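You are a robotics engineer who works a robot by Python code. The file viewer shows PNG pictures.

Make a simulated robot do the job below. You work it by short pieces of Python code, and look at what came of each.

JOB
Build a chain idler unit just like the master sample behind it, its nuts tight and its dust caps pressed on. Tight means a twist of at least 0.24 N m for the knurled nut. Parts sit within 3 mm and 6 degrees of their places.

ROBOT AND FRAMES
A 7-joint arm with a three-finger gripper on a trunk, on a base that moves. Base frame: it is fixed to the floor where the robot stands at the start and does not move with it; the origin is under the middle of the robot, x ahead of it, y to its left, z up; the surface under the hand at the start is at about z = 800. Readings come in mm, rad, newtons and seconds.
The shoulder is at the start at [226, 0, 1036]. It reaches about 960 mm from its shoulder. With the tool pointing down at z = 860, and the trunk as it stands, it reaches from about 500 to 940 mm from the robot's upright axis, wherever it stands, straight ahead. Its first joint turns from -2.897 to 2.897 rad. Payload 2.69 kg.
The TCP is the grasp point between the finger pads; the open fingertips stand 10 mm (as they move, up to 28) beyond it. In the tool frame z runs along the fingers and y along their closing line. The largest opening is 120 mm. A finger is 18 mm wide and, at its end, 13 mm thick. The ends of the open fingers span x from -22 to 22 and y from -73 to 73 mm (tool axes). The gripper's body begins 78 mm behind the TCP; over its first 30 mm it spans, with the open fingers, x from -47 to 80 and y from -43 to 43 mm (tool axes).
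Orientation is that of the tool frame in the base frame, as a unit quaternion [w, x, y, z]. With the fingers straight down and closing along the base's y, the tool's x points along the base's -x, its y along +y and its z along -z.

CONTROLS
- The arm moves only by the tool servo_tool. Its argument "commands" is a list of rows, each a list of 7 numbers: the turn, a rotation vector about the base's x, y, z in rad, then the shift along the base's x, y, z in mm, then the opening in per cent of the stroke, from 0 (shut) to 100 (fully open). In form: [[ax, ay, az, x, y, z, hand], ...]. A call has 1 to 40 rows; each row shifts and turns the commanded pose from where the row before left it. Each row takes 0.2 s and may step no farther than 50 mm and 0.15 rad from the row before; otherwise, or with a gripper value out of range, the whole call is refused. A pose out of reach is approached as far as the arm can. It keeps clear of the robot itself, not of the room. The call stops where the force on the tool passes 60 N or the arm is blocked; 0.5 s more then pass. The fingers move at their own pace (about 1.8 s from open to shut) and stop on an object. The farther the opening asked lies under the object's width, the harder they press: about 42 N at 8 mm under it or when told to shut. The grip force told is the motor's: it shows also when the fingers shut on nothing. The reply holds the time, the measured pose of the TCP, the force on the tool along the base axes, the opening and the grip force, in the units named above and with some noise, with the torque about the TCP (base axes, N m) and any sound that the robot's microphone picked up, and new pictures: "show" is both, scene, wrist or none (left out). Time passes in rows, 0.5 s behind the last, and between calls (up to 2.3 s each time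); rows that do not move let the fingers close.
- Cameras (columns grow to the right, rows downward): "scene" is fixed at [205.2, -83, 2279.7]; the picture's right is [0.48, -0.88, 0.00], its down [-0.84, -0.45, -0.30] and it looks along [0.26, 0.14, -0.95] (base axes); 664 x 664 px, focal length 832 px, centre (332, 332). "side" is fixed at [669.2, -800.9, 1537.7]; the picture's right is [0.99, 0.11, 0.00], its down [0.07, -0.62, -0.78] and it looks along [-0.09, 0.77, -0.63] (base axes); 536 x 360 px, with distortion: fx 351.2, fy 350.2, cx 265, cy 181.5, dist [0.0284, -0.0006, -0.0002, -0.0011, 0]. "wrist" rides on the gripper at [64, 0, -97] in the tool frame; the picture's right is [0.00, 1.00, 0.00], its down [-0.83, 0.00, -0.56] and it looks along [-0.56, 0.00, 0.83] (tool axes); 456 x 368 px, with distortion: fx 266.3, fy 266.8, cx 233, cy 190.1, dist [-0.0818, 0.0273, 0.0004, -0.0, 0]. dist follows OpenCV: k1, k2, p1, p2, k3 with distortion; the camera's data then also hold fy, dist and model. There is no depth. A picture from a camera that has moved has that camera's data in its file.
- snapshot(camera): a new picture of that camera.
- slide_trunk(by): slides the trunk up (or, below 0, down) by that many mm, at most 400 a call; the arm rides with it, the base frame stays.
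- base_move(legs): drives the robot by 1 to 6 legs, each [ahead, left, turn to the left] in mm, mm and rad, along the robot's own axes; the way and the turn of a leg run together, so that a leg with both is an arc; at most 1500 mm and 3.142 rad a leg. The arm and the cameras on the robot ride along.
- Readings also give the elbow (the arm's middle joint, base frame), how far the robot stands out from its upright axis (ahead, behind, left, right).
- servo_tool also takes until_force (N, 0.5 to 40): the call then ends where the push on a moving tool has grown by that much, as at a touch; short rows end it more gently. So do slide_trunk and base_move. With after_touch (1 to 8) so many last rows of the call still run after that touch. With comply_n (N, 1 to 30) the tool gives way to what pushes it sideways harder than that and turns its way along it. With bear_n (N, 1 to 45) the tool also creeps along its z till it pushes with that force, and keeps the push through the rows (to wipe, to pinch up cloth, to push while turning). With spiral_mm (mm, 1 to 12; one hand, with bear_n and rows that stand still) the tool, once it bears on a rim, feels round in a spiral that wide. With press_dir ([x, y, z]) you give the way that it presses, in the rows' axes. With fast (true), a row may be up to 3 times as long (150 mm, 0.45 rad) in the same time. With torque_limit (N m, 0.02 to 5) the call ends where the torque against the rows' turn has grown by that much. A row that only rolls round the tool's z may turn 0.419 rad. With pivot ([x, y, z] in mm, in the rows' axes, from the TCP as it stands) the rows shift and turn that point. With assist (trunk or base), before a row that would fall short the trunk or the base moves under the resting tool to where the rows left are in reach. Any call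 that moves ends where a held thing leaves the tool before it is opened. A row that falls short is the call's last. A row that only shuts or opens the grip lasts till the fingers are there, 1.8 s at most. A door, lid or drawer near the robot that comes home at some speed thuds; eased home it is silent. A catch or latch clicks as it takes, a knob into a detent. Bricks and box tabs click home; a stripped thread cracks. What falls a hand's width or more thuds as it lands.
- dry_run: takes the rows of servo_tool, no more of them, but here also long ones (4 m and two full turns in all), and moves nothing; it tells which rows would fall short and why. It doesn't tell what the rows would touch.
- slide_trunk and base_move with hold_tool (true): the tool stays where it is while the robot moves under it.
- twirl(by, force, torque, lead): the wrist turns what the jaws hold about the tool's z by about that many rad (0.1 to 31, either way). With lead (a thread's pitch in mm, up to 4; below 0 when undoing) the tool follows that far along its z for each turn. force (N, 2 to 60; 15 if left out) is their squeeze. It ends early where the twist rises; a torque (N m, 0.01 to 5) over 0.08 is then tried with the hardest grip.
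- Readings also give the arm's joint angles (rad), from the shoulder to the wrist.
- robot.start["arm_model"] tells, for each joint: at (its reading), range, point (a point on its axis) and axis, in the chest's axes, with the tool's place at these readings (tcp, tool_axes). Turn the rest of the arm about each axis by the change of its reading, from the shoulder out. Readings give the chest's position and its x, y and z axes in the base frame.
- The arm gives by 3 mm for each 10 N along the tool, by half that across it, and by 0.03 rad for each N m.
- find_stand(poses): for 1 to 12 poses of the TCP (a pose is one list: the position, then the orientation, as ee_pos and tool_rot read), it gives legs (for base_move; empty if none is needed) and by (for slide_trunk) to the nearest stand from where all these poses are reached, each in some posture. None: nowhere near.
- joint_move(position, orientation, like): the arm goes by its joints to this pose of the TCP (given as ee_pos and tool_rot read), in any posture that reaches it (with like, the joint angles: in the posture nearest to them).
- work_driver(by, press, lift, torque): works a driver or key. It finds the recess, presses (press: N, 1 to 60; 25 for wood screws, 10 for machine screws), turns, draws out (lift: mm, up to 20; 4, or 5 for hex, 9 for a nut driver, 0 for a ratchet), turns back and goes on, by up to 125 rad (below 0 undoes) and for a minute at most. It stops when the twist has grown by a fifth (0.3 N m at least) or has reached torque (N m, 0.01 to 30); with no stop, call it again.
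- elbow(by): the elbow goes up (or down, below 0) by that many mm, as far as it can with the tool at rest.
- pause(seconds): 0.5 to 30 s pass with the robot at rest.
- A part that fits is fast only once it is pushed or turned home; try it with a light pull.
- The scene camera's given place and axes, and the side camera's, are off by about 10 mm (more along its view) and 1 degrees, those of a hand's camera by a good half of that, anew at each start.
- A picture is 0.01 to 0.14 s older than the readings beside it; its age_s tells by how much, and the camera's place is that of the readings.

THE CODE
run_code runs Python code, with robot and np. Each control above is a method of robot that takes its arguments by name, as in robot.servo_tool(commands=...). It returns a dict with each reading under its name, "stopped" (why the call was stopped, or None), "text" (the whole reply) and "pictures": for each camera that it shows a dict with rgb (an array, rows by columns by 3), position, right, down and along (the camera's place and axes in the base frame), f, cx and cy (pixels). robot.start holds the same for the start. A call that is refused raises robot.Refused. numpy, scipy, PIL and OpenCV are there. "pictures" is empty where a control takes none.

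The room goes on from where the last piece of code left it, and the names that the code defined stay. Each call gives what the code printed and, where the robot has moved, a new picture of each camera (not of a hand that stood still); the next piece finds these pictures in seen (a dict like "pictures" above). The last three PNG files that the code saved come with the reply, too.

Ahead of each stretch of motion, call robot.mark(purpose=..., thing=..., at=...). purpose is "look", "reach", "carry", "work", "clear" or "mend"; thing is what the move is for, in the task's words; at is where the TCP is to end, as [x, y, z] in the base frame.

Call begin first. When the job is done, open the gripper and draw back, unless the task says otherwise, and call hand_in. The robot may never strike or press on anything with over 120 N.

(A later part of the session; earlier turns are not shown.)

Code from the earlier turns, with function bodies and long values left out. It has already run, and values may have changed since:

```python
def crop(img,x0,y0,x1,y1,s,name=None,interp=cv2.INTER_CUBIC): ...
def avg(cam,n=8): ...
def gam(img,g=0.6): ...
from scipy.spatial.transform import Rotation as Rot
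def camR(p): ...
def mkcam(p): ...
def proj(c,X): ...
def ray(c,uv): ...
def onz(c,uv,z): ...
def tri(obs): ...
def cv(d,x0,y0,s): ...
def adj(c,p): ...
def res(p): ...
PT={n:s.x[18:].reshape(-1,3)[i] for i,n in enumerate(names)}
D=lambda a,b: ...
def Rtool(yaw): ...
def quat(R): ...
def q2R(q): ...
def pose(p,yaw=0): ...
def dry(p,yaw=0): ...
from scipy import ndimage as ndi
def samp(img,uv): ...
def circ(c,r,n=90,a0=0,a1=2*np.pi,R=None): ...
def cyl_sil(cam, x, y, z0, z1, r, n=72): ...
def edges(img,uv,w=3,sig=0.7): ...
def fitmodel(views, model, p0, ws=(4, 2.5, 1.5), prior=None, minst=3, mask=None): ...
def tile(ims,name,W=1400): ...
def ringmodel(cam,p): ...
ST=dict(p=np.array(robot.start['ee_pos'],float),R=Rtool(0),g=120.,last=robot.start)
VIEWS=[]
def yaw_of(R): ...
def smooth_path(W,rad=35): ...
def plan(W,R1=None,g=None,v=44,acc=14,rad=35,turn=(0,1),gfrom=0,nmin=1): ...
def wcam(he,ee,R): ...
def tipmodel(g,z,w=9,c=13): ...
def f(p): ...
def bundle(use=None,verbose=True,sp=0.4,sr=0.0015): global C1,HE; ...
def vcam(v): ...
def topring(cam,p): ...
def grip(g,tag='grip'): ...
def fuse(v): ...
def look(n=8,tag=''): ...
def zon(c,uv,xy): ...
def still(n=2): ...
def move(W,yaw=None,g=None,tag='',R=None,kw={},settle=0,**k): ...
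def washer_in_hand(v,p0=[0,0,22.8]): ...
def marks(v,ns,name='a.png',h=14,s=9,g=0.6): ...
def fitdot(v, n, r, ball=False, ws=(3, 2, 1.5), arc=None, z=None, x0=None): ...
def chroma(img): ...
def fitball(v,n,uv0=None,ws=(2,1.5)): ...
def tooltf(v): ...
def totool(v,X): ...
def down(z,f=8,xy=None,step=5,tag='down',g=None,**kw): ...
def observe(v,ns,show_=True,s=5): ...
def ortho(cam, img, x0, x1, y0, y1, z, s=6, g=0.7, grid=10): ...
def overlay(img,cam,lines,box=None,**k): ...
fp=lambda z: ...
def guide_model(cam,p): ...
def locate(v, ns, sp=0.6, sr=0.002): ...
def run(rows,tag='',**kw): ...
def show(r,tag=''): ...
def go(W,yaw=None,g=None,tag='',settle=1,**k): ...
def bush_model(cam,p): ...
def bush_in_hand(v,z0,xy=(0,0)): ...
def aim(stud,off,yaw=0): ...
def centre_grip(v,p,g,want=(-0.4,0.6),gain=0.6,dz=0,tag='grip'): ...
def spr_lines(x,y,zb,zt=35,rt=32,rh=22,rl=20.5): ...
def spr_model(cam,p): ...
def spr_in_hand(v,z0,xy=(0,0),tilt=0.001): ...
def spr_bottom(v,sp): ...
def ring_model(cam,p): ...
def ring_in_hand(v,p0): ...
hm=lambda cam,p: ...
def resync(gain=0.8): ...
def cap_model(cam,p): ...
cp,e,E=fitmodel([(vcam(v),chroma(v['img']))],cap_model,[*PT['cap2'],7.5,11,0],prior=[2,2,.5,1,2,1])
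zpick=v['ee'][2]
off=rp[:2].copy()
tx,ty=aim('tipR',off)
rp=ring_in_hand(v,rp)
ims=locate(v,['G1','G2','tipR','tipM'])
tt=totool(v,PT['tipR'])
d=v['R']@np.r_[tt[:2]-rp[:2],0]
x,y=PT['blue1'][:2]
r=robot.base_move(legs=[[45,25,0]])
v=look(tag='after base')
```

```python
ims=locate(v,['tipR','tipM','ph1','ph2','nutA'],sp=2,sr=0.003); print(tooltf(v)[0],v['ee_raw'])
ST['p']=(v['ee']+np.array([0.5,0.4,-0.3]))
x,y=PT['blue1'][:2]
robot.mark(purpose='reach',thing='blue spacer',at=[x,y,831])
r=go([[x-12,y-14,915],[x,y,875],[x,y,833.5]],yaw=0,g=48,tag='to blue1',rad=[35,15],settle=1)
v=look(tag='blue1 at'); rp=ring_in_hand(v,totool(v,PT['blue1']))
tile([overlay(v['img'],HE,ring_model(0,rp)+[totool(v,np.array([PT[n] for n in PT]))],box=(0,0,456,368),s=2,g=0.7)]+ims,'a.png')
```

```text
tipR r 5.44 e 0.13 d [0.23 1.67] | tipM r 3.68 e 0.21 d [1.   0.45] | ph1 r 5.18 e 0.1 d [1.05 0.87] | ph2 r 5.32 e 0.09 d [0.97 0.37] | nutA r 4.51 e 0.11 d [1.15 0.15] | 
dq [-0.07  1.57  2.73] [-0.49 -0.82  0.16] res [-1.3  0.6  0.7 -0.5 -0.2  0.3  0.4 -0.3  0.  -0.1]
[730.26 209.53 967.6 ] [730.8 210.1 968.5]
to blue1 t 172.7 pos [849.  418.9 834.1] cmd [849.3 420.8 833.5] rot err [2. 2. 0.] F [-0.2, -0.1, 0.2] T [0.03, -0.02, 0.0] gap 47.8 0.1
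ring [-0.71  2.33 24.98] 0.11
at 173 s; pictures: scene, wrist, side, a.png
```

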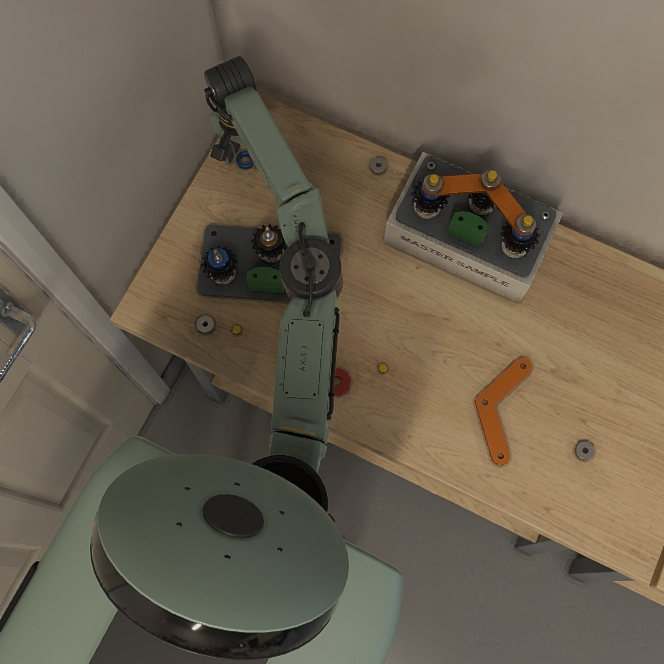

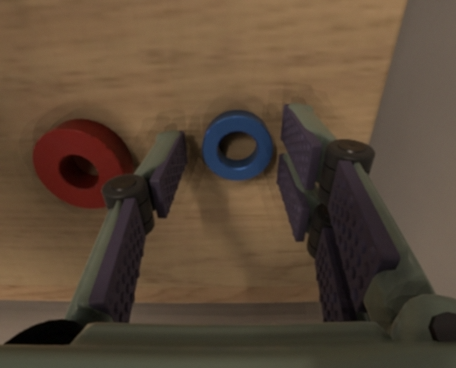

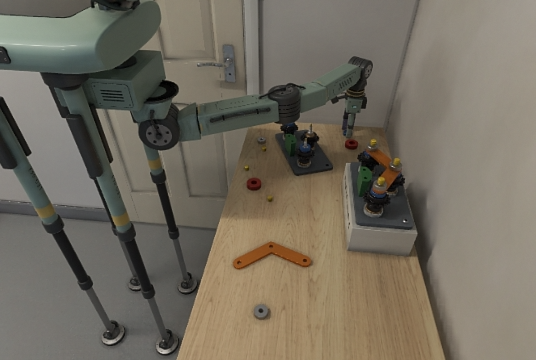

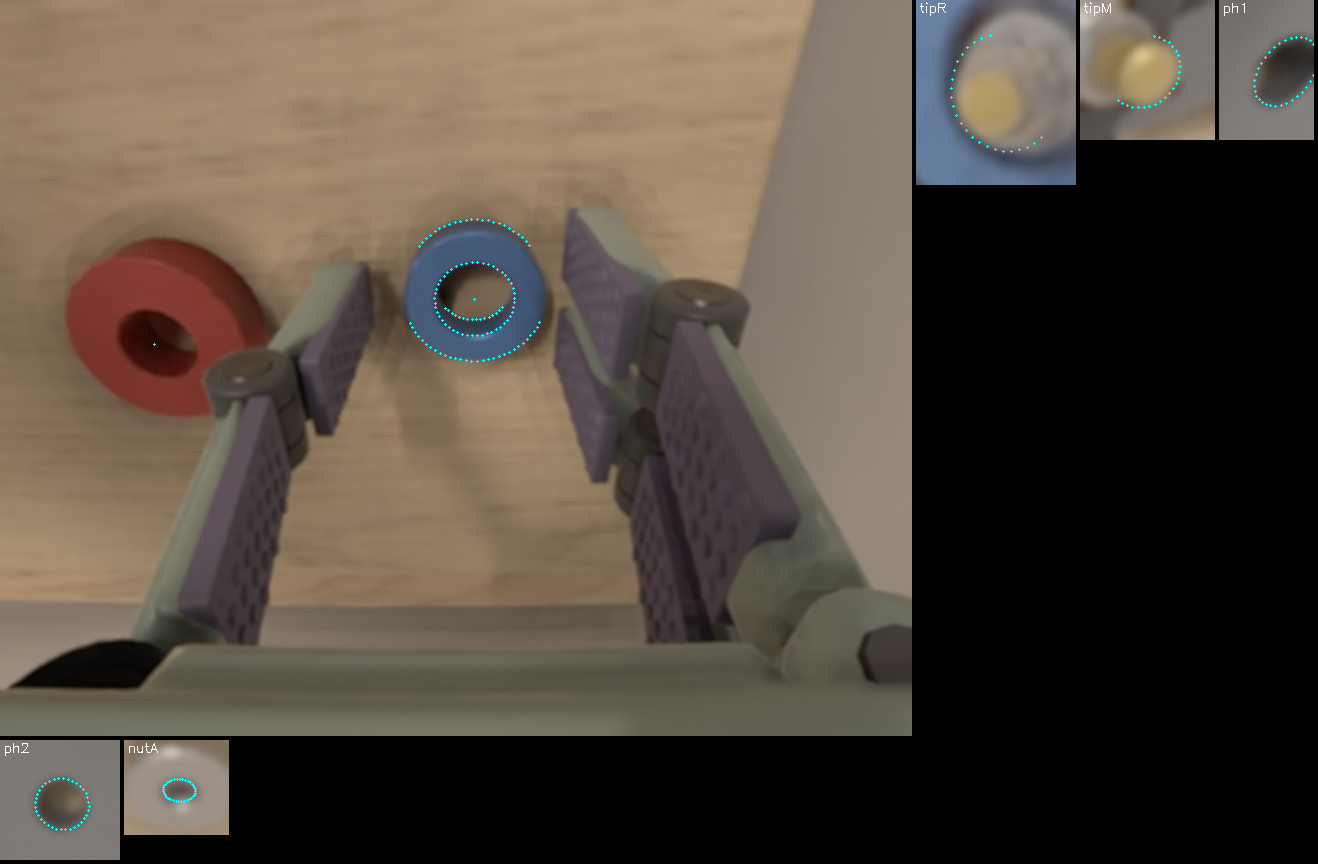

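```python
VIEWS[-2]['obs']={}
r=centre_grip(v,rp,26,want=(-0.4,0.5),gain=0.7,dz=-2.6)
v=look(tag='blue1 gripped'); rp=ring_in_hand(v,[-0.3,0.3,22]); zpick=v['ee'][2]; print(zpick)
assert 32<r['finger_gap']<37 and rp[2]<24.5
off=rp[:2].copy(); tx,ty=aim('tipM',off)
robot.mark(purpose='carry',thing='blue spacer',at=[tx,ty,905])
r=go([[*ST['p'][:2],865],[790,365,975],[tx,ty,978],[tx,ty,954]],tag='blue to M',rad=[20,45,18],settle=0)
v=look(tag='bl1 over M'); rp=ring_in_hand(v,rp)
ims=locate(v,['G2','tipR','ph1']); tt=totool(v,PT['tipM']); print(tt,tooltf(v)[0])
assert np.linalg.norm(tt[:2]-rp[:2])<4
r=down(919,6,step=6)
v=look(tag='bl1 thread M')
ims+=locate(v,['G2','tipM','ph1','tipR']); tt=totool(v,PT['tipM']); print(tt,tooltf(v)[0],rp[:3])
d=v['R']@np.r_[tt[:2]-rp[:2],0]; print(d)
if np.linalg.norm(d)<1.5:
    r=down(902,6,xy=ST['p'][:2]+d[:2]*0.7,step=3)
    print(r['ee_pos'][2]-zpick)
tile(ims,'a.png')
```

```text
grip t 173.8 pos [847.9 420.4 831.3] cmd [849.5 422.  830.9] rot err [ 2. -0.  0.] F [-0.1, -0.2, 1.3] T [-0.01, 0.0, 0.02] gap 33.2 32.1
ring [-1.5  -0.05 22.57] 0.11
831.7997961002038
blue to M t 176.2 pos [696.6 283.  952.1] cmd [697.8 285.2 954. ] rot err [ 2. -0.  0.] F [0.3, 0.7, -0.5] T [-0.01, -0.04, 0.01] gap 33.2 31.6
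ring [-1.85  0.   23.42] 0.11
G2 r 4.36 e 0.05 d [-0.37 -0.13] | tipR r 2.94 e 0.11 d [-0.15 -0.24] | ph1 r 5.24 e 0.01 d [-0.35  0.09] | 
dq [ 0.07 -0.55 -0.27] [ 0.28  0.04 -0.24] res [ 0.   0.1  0.  -0.1 -0.   0. ]
[-1.44  1.59 38.54] [697.23 283.08 951.91]
down t 177.9 pos [696.3 283.9 920.5] cmd [697.8 285.2 919. ] rot err [2. 2. 0.] F [0.7, 0.0, -0.7] T [0.0, -0.01, 0.0] gap 33.2 31.3
G2 r 4.41 e 0.11 d [-0.66  0.2 ] | tipM r 3.16 e 0.1 d [-0.4   0.21] | ph1 r 5.25 e 0.08 d [-0.58 -0.03] | tipR r 2.95 e 0.1 d [-0.59  0.23] | 
dq [ 0.5  -0.76  0.62] [ 0.5  -0.19  0.05] res [ 0.   0.2 -0.1 -0.3  0.1  0.1 -0.1  0.1]
[-2.47  0.4   6.66] [696.21 284.35 920.03] [-1.85  0.   23.42]
[0.62 0.4  0.  ]
down t 179.8 pos [697.1 285.6 907.1] cmd [698.2 285.5 907.1] rot err [-0. -0.  0.] F [0.4, -0.9, 0.4] T [-0.05, -0.02, -0.02] gap 33.2 32.2
    ["stopped in row 6: the force on the tool changed by as much as was asked; the commanded pose now lies on the row's line, as far along as the tool got"]
75.3002038997962
at 180 s; pictures: scene, wrist, side, a.png
```

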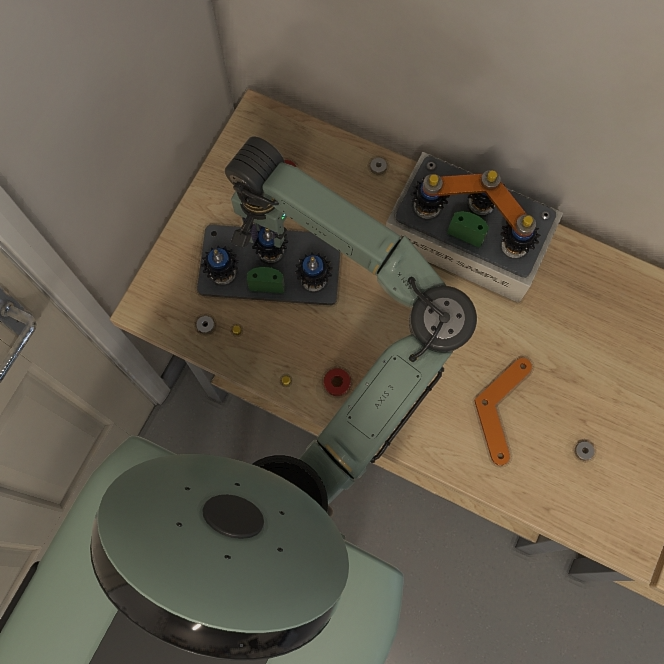

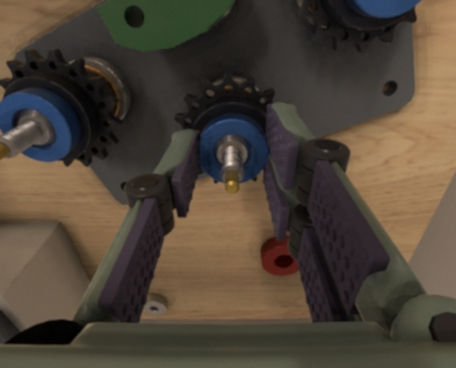

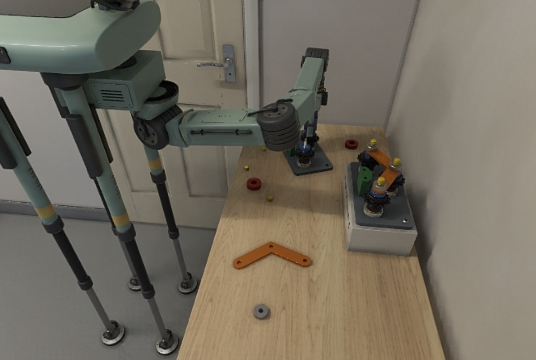

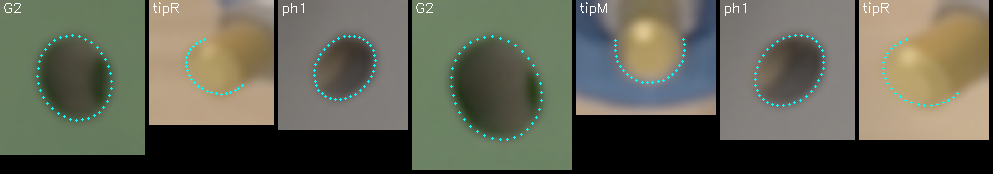

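```python
robot.mark(purpose='clear',thing='blue spacer',at=[698,285,965])
r=grip(52,'release'); resync()
bundle(verbose=False)
for n in ['br1','br2','br3','tipL','tipM','tipR']: print(n,PT[n])
D=lambda a,b:np.linalg.norm(PT[a]-PT[b]).round(2)
print(D('tipL','tipM'),D('tipM','tipR'),D('tipL','tipR'),'|',D('br1','br2'),D('br2','br3'),D('br1','br3'))
bis=(PT['br2']-(PT['br1']+PT['br3'])/2)[:2]; bis/=np.linalg.norm(bis); e_=(PT['br3']-PT['br1'])[:2]; byaw=np.arctan2(e_[1],e_[0]); print(np.degrees(byaw),bis)
bc=PT['br2'][:2]-3.7*bis
W=[[*ST['p'][:2],970],[640,-40,960],[*bc,920],[*bc,852]]
rows=plan(W,Rtool(byaw),52,rad=[20,50,35],turn=(0.2,0.8)); print(robot.dry_run(commands=rows+[[0,0,0,0,0,-23,40]])['text'])
```

```text
release t 180.6 pos [695.9 285.8 907.4] cmd [698.2 285.5 907.1] rot err [-0. -0.  0.] F [-0.3, 0.3, 0.4] T [-0.02, 0.01, -0.03] gap 51.3 0.1
    ['mean force: [0.1, -0.07, -0.16]']
br1 [ 534.53 -254.09  805.91]
br2 [ 610.57 -190.99  805.87]
br3 [ 702.73 -226.86  805.88]
tipL [620.85 345.23 913.26]
tipM [698.61 284.75 913.14]
tipR [683.45 187.21 913.22]
98.51 98.71 169.97 | 98.81 98.89 170.38
9.196440435557838 [-0.16  0.99]
every row is in reach
at 181 s; pictures: scene, wrist, side
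```

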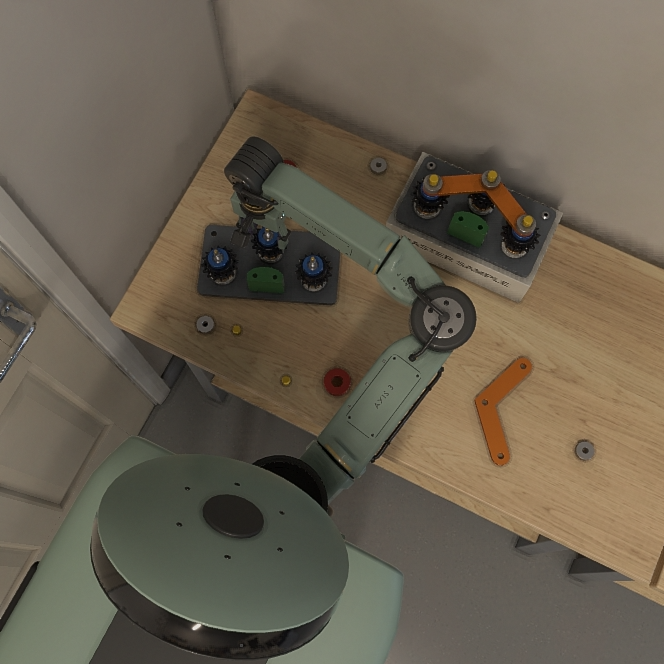

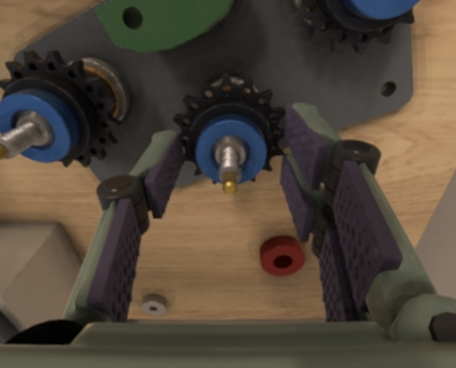

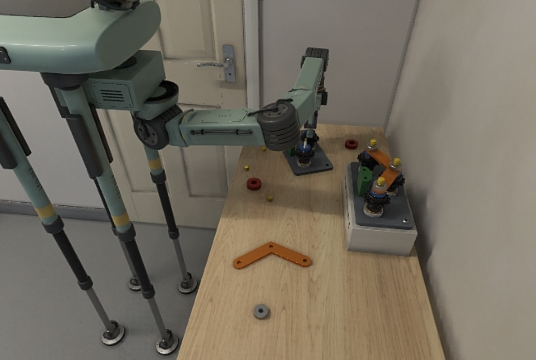

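```python
robot.mark(purpose='reach',thing='bridge',at=[*bc,829])
r=run(rows+[[0,0,0,0,0,0,52/1.2]],'to bridge'); print(r['joint angles'])
v=look(tag='bridge hover')
HA,HB=85.05,50.05   # half span, depth of the bridge's hole triangle
def bridge_model(cam,p,R0=np.eye(3),full=False):
    x,y,z,a,rx,ry,w,rh,T=p
    R=Rot.from_rotvec([rx,ry,0]).as_matrix()@Rot.from_euler('z',a).as_matrix(); c=np.array([x,y,z])
    f=lambda P:np.asarray(P,float)@R.T+c
    out=[f(circ([0,0,0],rh,36)),f(circ([-HA,-HB,0],rh,30))]
    for sx in (1,-1):
        u=np.array([sx*HA,-HB,0]); Ln=np.linalg.norm(u); u/=Ln; n=np.array([sx*HB,HA,0])/Ln
        for sd,(s0,s1) in ((1,(12,Ln)),(-1,(24,Ln))):
            P=np.linspace(s0*u+sd*w*n,s1*u+sd*w*n,40)
            # the outline is the lower edge where that side faces the camera
            facing=((cam['t']-f(P))@(R@(sd*n)))>0
            P[:,2]=T*facing[20]
            out.append(f(P))
    return out
q=totool(v,PT['br2'])
bm=lambda cam,p:bridge_model(cam,p)
def fingermask(v):
    im=v['img']; R_,G_,B_=im[...,0],im[...,1],im[...,2]
    m=(R_<1.12*G_+0)|(B_>0.92*G_)   # green-grey or purple: the hand
    return ndi.binary_dilation(ndi.binary_opening(m,iterations=2),iterations=4)
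def mk_for(v):
    M=fingermask(v)
    return lambda cam,L,uv:1.-M[np.clip(uv[:,1].astype(int),0,367),np.clip(uv[:,0].astype(int),0,455)]
brp,e,E=fitmodel([(HE,v['img'])],bm,[*q,0,0,0,16,5.5,6],prior=[3,3,2,.03,.002,.002,1,.3,1.5],ws=(4,2.5,1.5),mask=mk_for(v)); print(brp[:3],brp[3:6]*1000,brp[6:],e,q)
tile([overlay(v['img'],HE,bm(HE,brp),box=(0,0,456,368),s=3,g=0.8)],'a.png')
```

```text
to bridge t 184.4 pos [ 610.8 -192.7  850.1] cmd [ 611.2 -194.6  852. ] rot err [-2. -2. -0.] F [0.3, 0.4, -0.8] T [0.02, 0.02, 0.0] gap 51.3 0.0
[1.632, 1.578, -1.428, 2.142, -1.491, 1.686, -2.787]
[ 0.04  2.39 43.65] [-0.66 -0.06 -0.21] [15.86  5.61  8.77] 0.10029691799571695 [ 0.15  1.97 43.98]
at 184 s; pictures: scene, wrist, side, a.png
```

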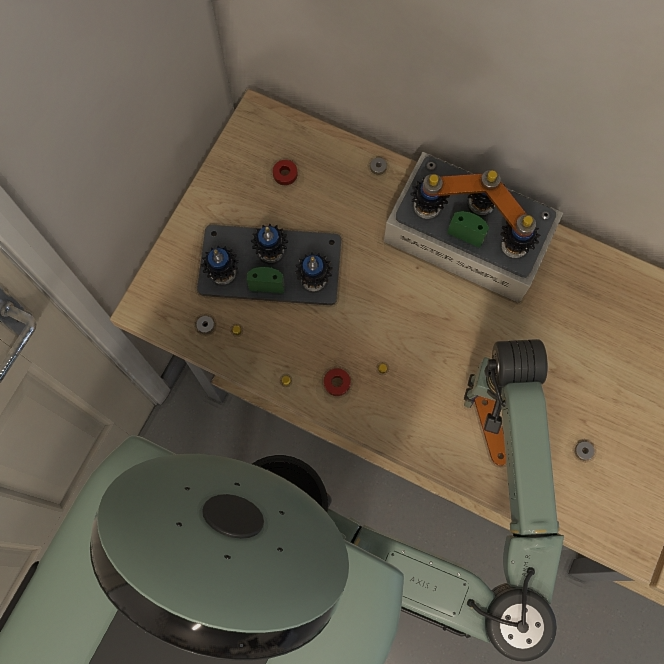

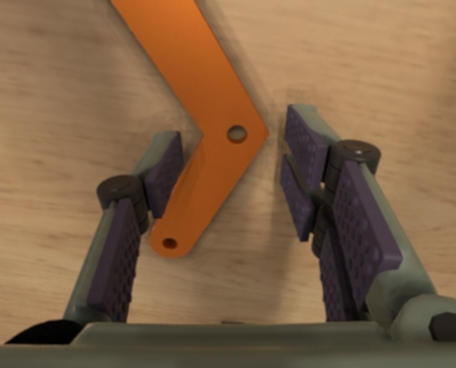

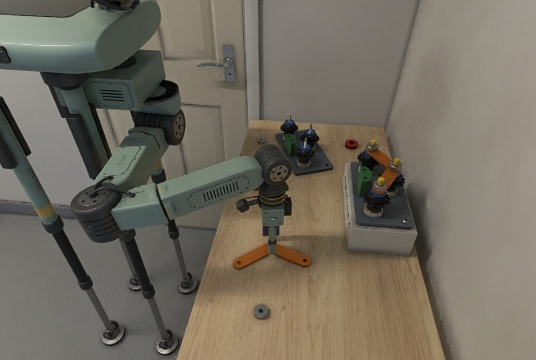

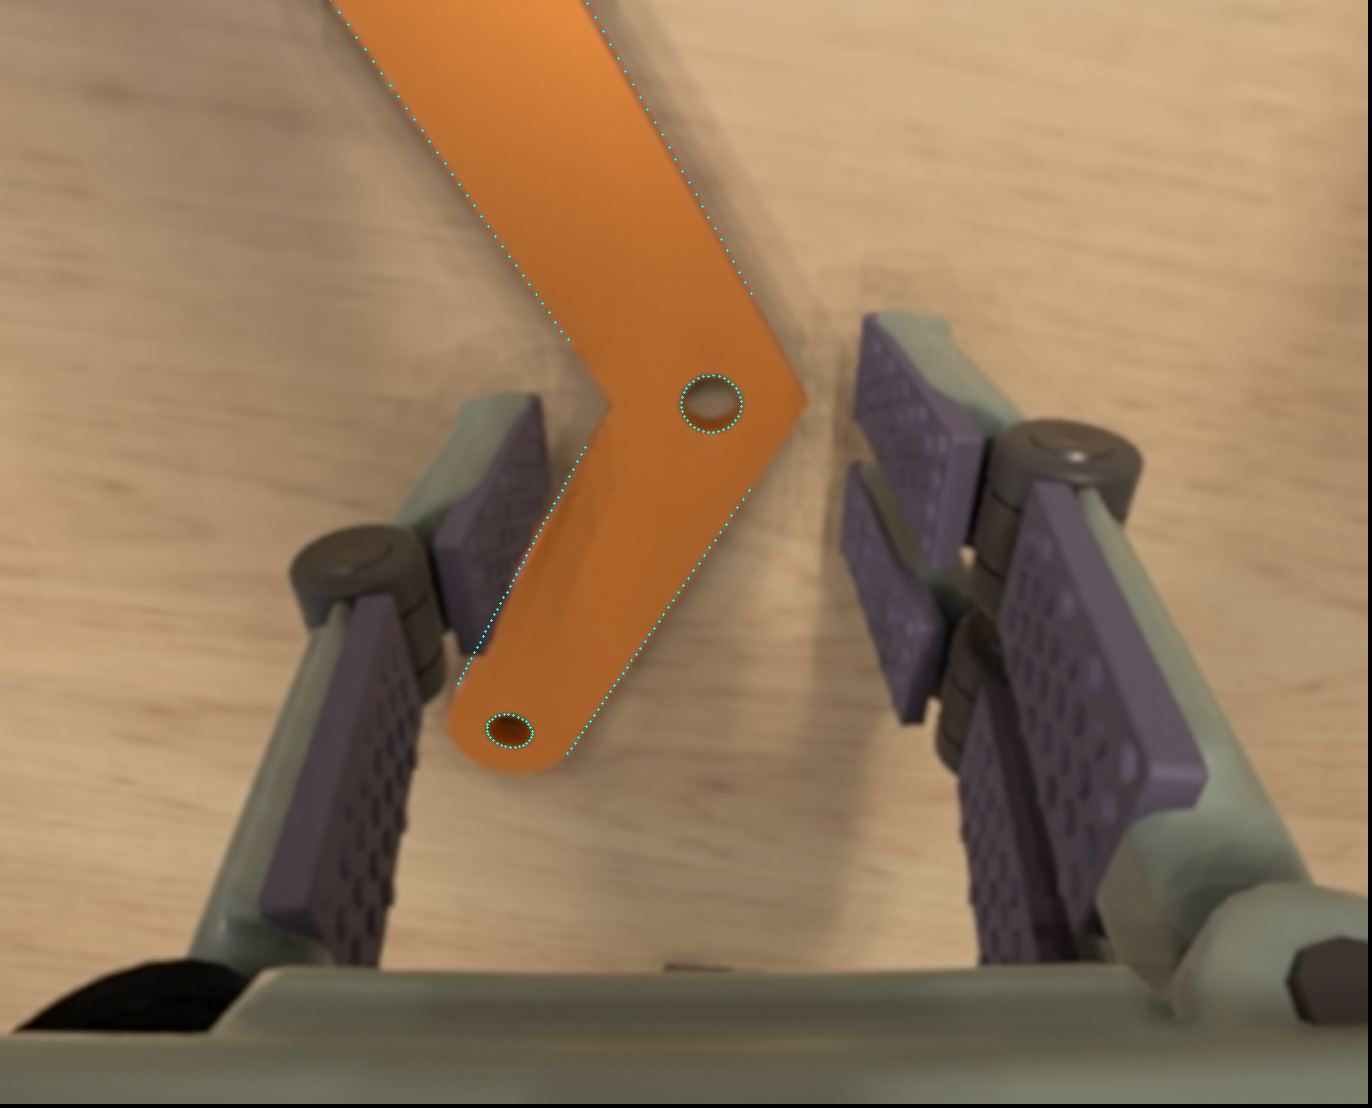

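```python
ims=observe(v,['br2','br3'])
r=down(828.3,4,step=6)
v=look(tag='bridge at')
def bridge_in_hand(v,p0,tilt=0.002,ws=(4,2.5,1.5)):
    p0=np.array([*p0[:6],15.9,5.6,6.])
    p,e,E=fitmodel([(HE,v['img'])],bm,p0,prior=[3,3,2,.03,tilt,tilt,.05,.05,.2],ws=ws,mask=mk_for(v)); print('bridge',p[:3],'a,rx,ry mrad',p[3:6]*1000,p[6:],round(e,2)); return p
brp=bridge_in_hand(v,[*totool(v,PT['br2']),0,0,0]); print(v['ee'])
tile([overlay(v['img'],HE,bm(HE,brp),box=(80,0,340,300),s=3,g=0.8)],'a.png')
```

```text
br2 r 5.69 e 0.1 d [0.18 0.47] | br3 r 5.5 e 0.08 d [0.45 0.38] | 
down t 185.7 pos [ 611.1 -193.1  827.2] cmd [ 611.2 -194.6  828.3] rot err [-2. -4. -0.] F [-0.1, -0.3, 0.5] T [0.02, 0.04, -0.02] gap 51.3 0.0
bridge [-0.98  2.91 21.77] a,rx,ry mrad [-0.95 -1.77 -0.47] [15.89  5.62  8.6 ] 0.12
[ 610.52 -193.3   827.27]
at 186 s; pictures: scene, wrist, side, a.png
```

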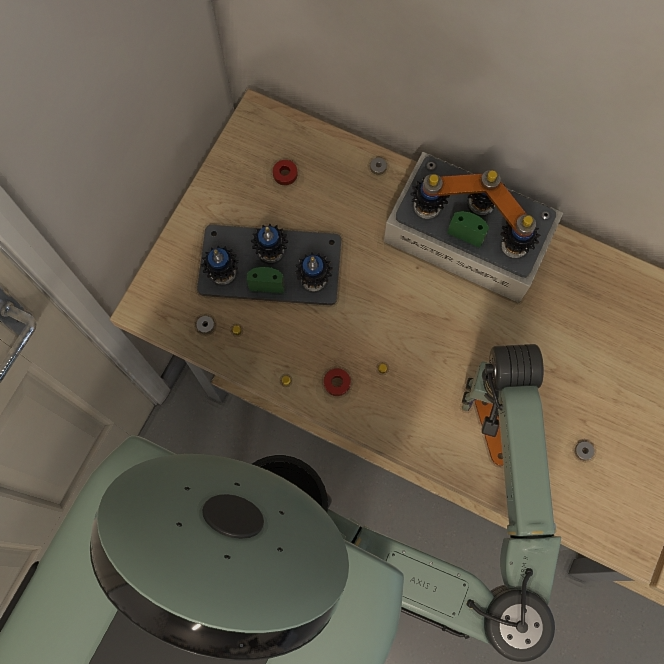

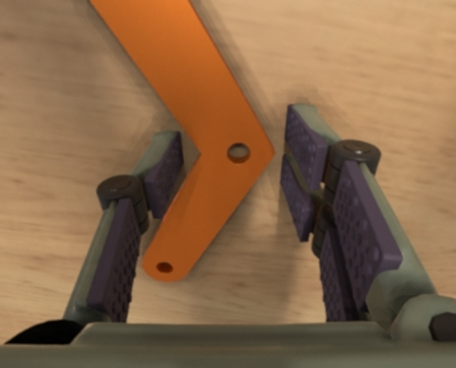

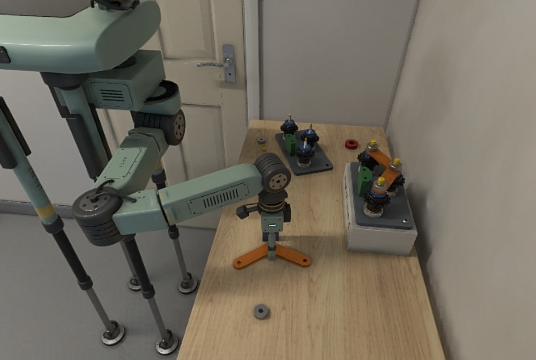

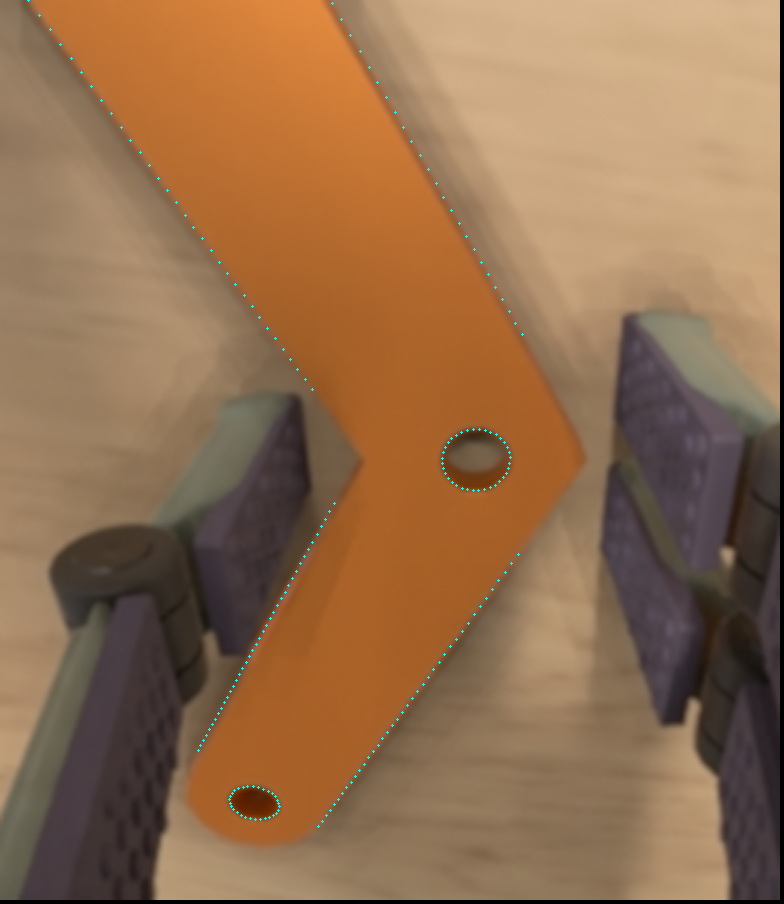

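```python
r=centre_grip(v,brp,30,want=(-0.3,4.0),gain=0.7,dz=0.7)
v=look(tag='bridge gripped'); brp=bridge_in_hand(v,brp); zpick=v['ee'][2]; print(v['ee']); brp0=brp.copy()
tile([overlay(v['img'],HE,bm(HE,brp),box=(80,0,340,300),s=4,g=0.8)],'a.png')
```

```text
grip t 186.8 pos [ 609.5 -194.4  827.9] cmd [ 611.8 -195.3  829. ] rot err [ 0. -2. -2.] F [0.6, 1.8, 3.0] T [-0.02, 0.05, -0.08] gap 40.0 39.7
bridge [-0.32  3.86 21.79] a,rx,ry mrad [ 1.73 -2.26  0.23] [15.85  5.59 -0.37] 0.1
[ 609.43 -194.42  828.41]
at 187 s; pictures: scene, wrist, side, a.png
```

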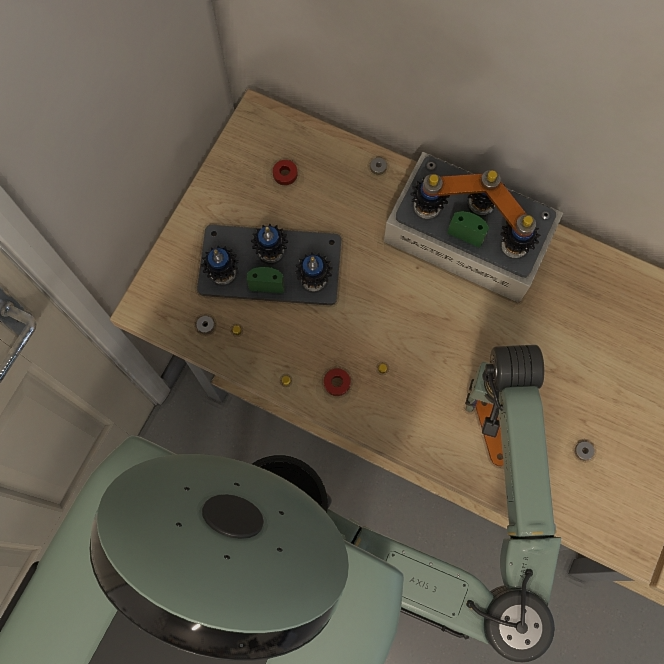

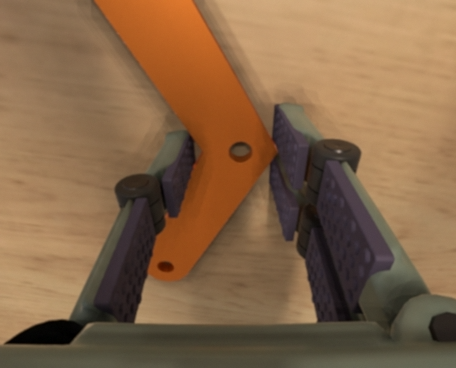

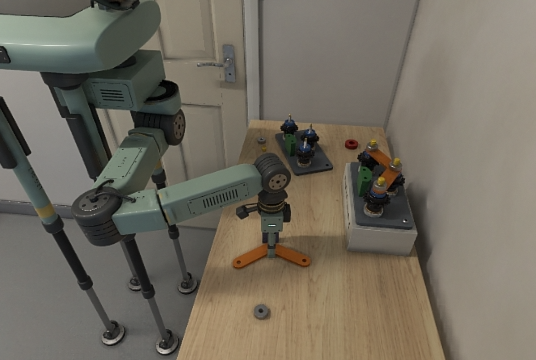

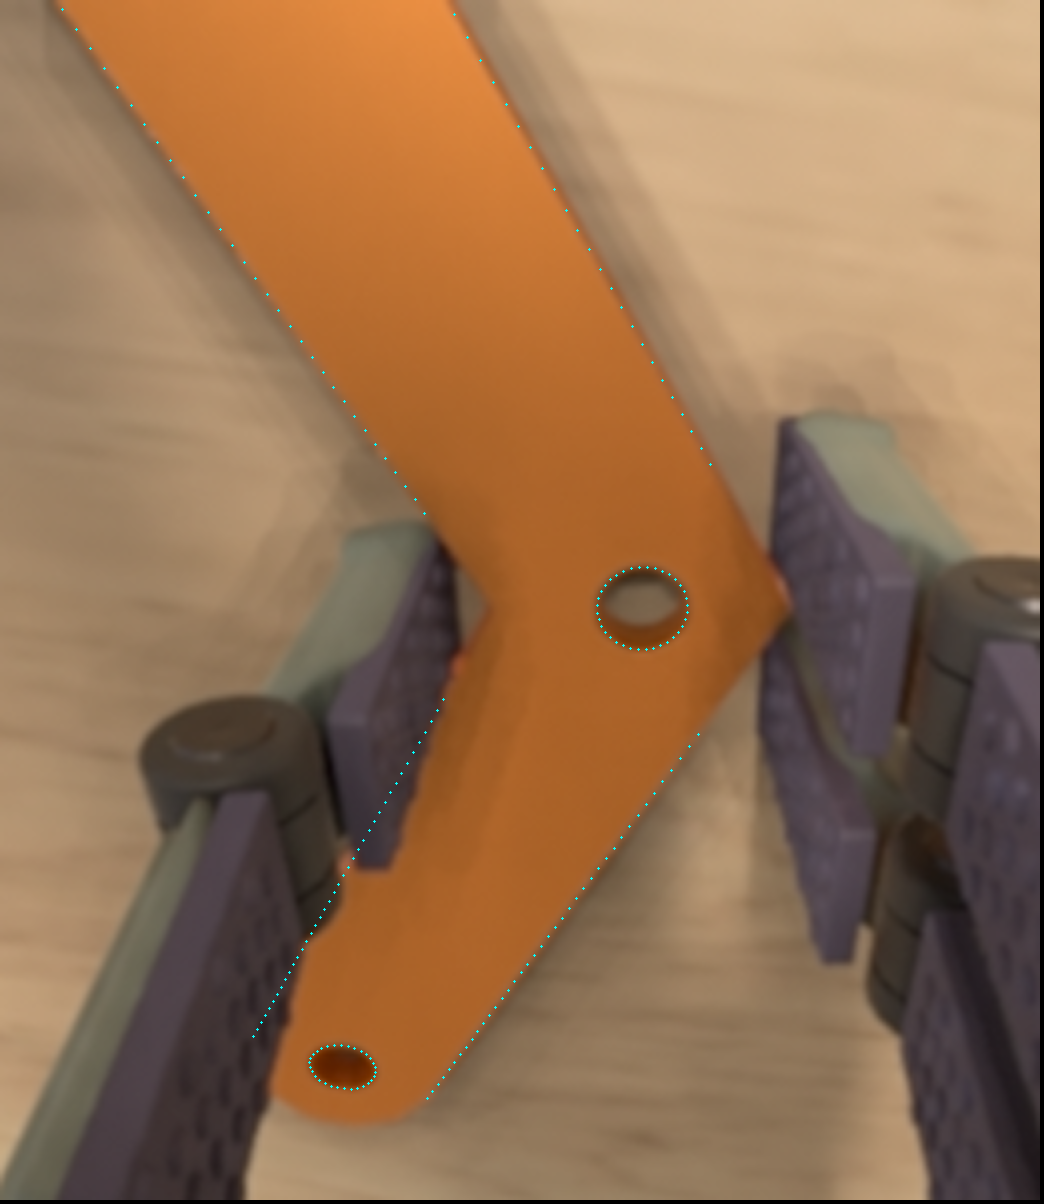

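```python
def bridge_in_hand(v,p0,tilt=0.002,ws=(4,2.5,1.5)):
    p0=np.array([*p0[:6],15.88,5.6,6.])
    m=lambda cam,p:bm(cam,[*p[:6],15.88,5.6,6.])[:5]
    p,e,E=fitmodel([(HE,v['img'])],m,p0[:6],prior=[3,3,2,.03,tilt,tilt],ws=ws,mask=mk_for(v)); print('bridge',p[:3],'a,rx,ry mrad',p[3:6]*1000,round(e,2)); return np.r_[p,15.88,5.6,6.]
brp0=bridge_in_hand(v,brp0,tilt=0.02)
pl=(PT['tipL']-PT['tipR'])[:2]; pyaw=np.arctan2(pl[1],pl[0])-np.pi/2; print(np.degrees(pyaw))
yaw=pyaw-np.pi/2+brp0[3]
tx,ty=aim('tipM',brp0[:2],yaw)
robot.mark(purpose='carry',thing='bridge',at=[tx,ty,913])
r=go([[*ST['p'][:2],875]],tag='lift bridge',settle=0,acc=9)
v=look(tag='bridge lifted'); brp=bridge_in_hand(v,brp0,tilt=0.02)
assert np.abs(brp[4:6]).max()<0.03
r=go([[620,-130,960],[665,130,978],[tx,ty,978],[tx,ty,953]],yaw=yaw,tag='bridge to studs',rad=[45,50,18],settle=2,turn=(0.05,0.75),v=38,acc=11)
v=look(tag='bridge over'); brp=bridge_in_hand(v,brp,tilt=0.02)
tile([overlay(v['img'],HE,bm(HE,brp)+[totool(v,np.array([PT[n] for n in PT]))],box=(0,0,456,368),s=3,g=0.8)],'a.png')
```

```text
bridge [-0.23  3.85 21.62] a,rx,ry mrad [ 1.91 -4.14  0.58] 0.1
21.61149715350387
lift bridge t 188.1 pos [ 610.5 -196.4  874.2] cmd [ 611.8 -195.3  875. ] rot err [-2. -4. -2.] F [0.7, 0.0, -0.7] T [0.03, -0.01, -0.03] gap 40.0 40.3
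bridge [-0.25  3.79 21.86] a,rx,ry mrad [ 1.01 -2.72  0.2 ] 0.1
bridge to studs t 192.3 pos [694.7 284.5 952.6] cmd [695.5 283.9 953. ] rot err [-6.  2. -4.] F [0.5, 0.1, -0.8] T [0.01, -0.06, -0.01] gap 40.0 39.3
    ['mean force: [-0.01, -0.36, -1.35]']
bridge [-0.47  3.75 21.74] a,rx,ry mrad [ 1.25 -5.41  1.61] 0.1
at 192 s; pictures: scene, wrist, side, a.png
```

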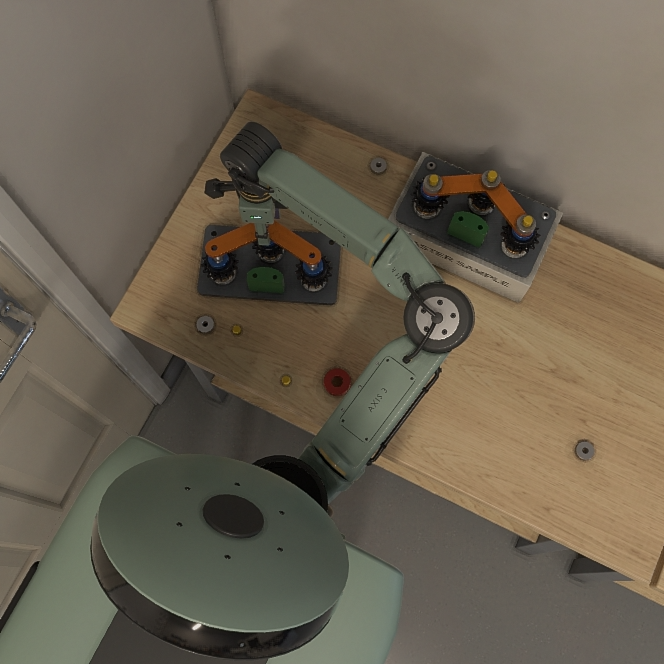

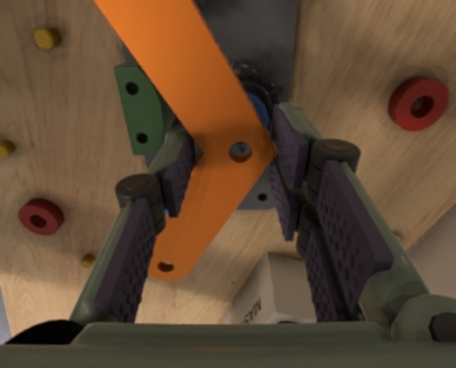

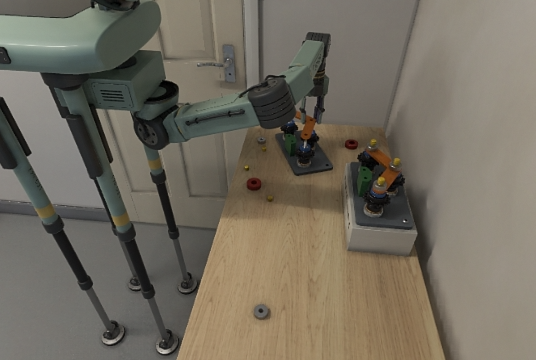

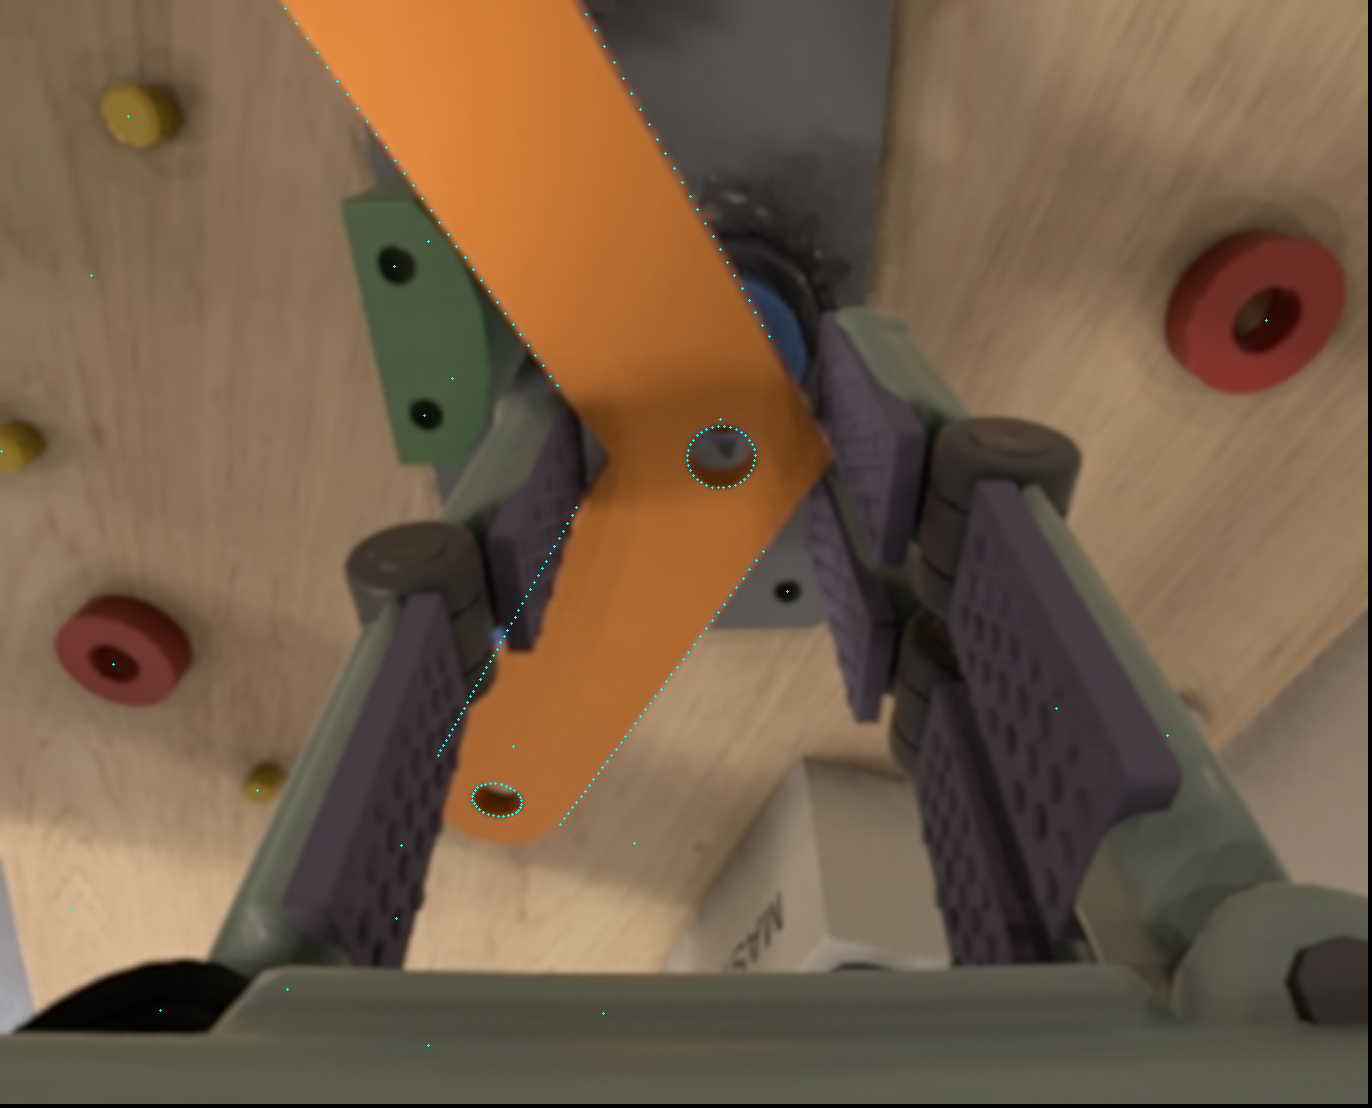

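```python
def bridge_err(v,brp):
    t,Rm=tooltf(v); R=Rot.from_rotvec([brp[4],brp[5],0]).as_matrix()@Rot.from_euler('z',brp[3]).as_matrix()
    H=(np.array([[HA,-HB,3],[0,0,3],[-HA,-HB,3]])@R.T+brp[:3])@Rm.T+t
    S=np.array([PT[n] for n in ('tipL','tipM','tipR')])
    e=S[:,:2]-H[:,:2]; print('holes z',H[:,2],'stud minus hole',e.round(2).tolist())
    c=H[:,:2].mean(0); q=H[:,:2]-c; a=(q[:,0]*e[:,1]-q[:,1]*e[:,0]).sum()/(q**2).sum()
    d=e.mean(0)+a*np.array([-(t[1]-c[1]),t[0]-c[0]]); print('turn mrad',round(a*1000,1),'shift at TCP',d); return a,d
ims=locate(v,['G1','G2','red1','red2','ph2']); a,d=bridge_err(v,brp); print(tooltf(v)[0])
tile(ims,'a.png')
```

```text
G1 r 4.21 e 0.1 d [0.47 0.4 ] | G2 r 4.11 e 0.01 d [0.49 0.35] | red1 r 10.27 e 0.11 d [ 0.22 -0.1 ] | red2 r 9.83 e 0.1 d [ 0.14 -0.02] | ph2 r 4.81 e 0.09 d [0.16 0.03] | 
dq [ 0.86 -0.06  0.88] [-0.4  -0.22  0.21] res [-0.1  0.2 -0.1  0.   0.  -0.1  0.  -0.1  0.1 -0. ]
holes z [927.36 927.57 927.58] stud minus hole [[0.76, -0.55], [0.74, -0.29], [0.92, -0.34]]
turn mrad 1.6 shift at TCP [ 0.79 -0.35]
[694.25 284.18 952.32]
at 192 s; pictures: a.png
```

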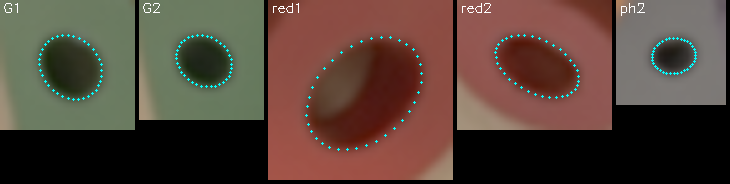

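```python
rows=[[0,0,0.001,0.4,-0.1,-3,25]]+[[0,0,0,0,0,-3.5,25]]*4
r=run(rows,'bridge on tips',until_force=4)
v=look(tag='bridge tips')
ims=locate(v,['G1','G2','red1','red2','ph2','tipM']); a,d=bridge_err(v,brp); print(tooltf(v)[0])
tile([overlay(v['img'],HE,bm(HE,brp)[:2]+[totool(v,np.array([PT[n] for n in ('tipM','tipR')]))],box=(130,120,290,300),s=6,g=0.8)]+ims,'a.png')
```

```text
bridge on tips t 193.7 pos [693.7 283.1 935.4] cmd [695.9 283.8 936. ] rot err [-7.  0. -5.] F [0.9, 0.7, -1.0] T [0.01, -0.02, -0.02] gap 40.0 39.1
G1 r 4.3 e 0.09 d [-0.28  0.48] | G2 r 4.17 e 0.02 d [-0.29  0.33] | red1 r 10.23 e 0.1 d [-0.04 -0.04] | red2 r 9.98 e 0.11 d [-0.66 -0.37] | ph2 r 4.81 e 0.03 d [-0.4  -0.22] | tipM r 3.51 e 0.13 d [-0.3   0.71] | 
dq [2.31 0.31 0.93] [ 0.26 -0.53  0.  ] res [ 0.1  0.1  0.  -0.1 -0.  -0.2 -0.1 -0.1  0.3 -0.1 -0.1  0.4]
holes z [910.68 910.92 910.85] stud minus hole [[0.54, 0.59], [0.54, 0.87], [0.74, 0.81]]
turn mrad 1.8 shift at TCP [0.59 0.81]
[694.43 283.01 935.66]
at 194 s; pictures: scene, wrist, side, a.png
```

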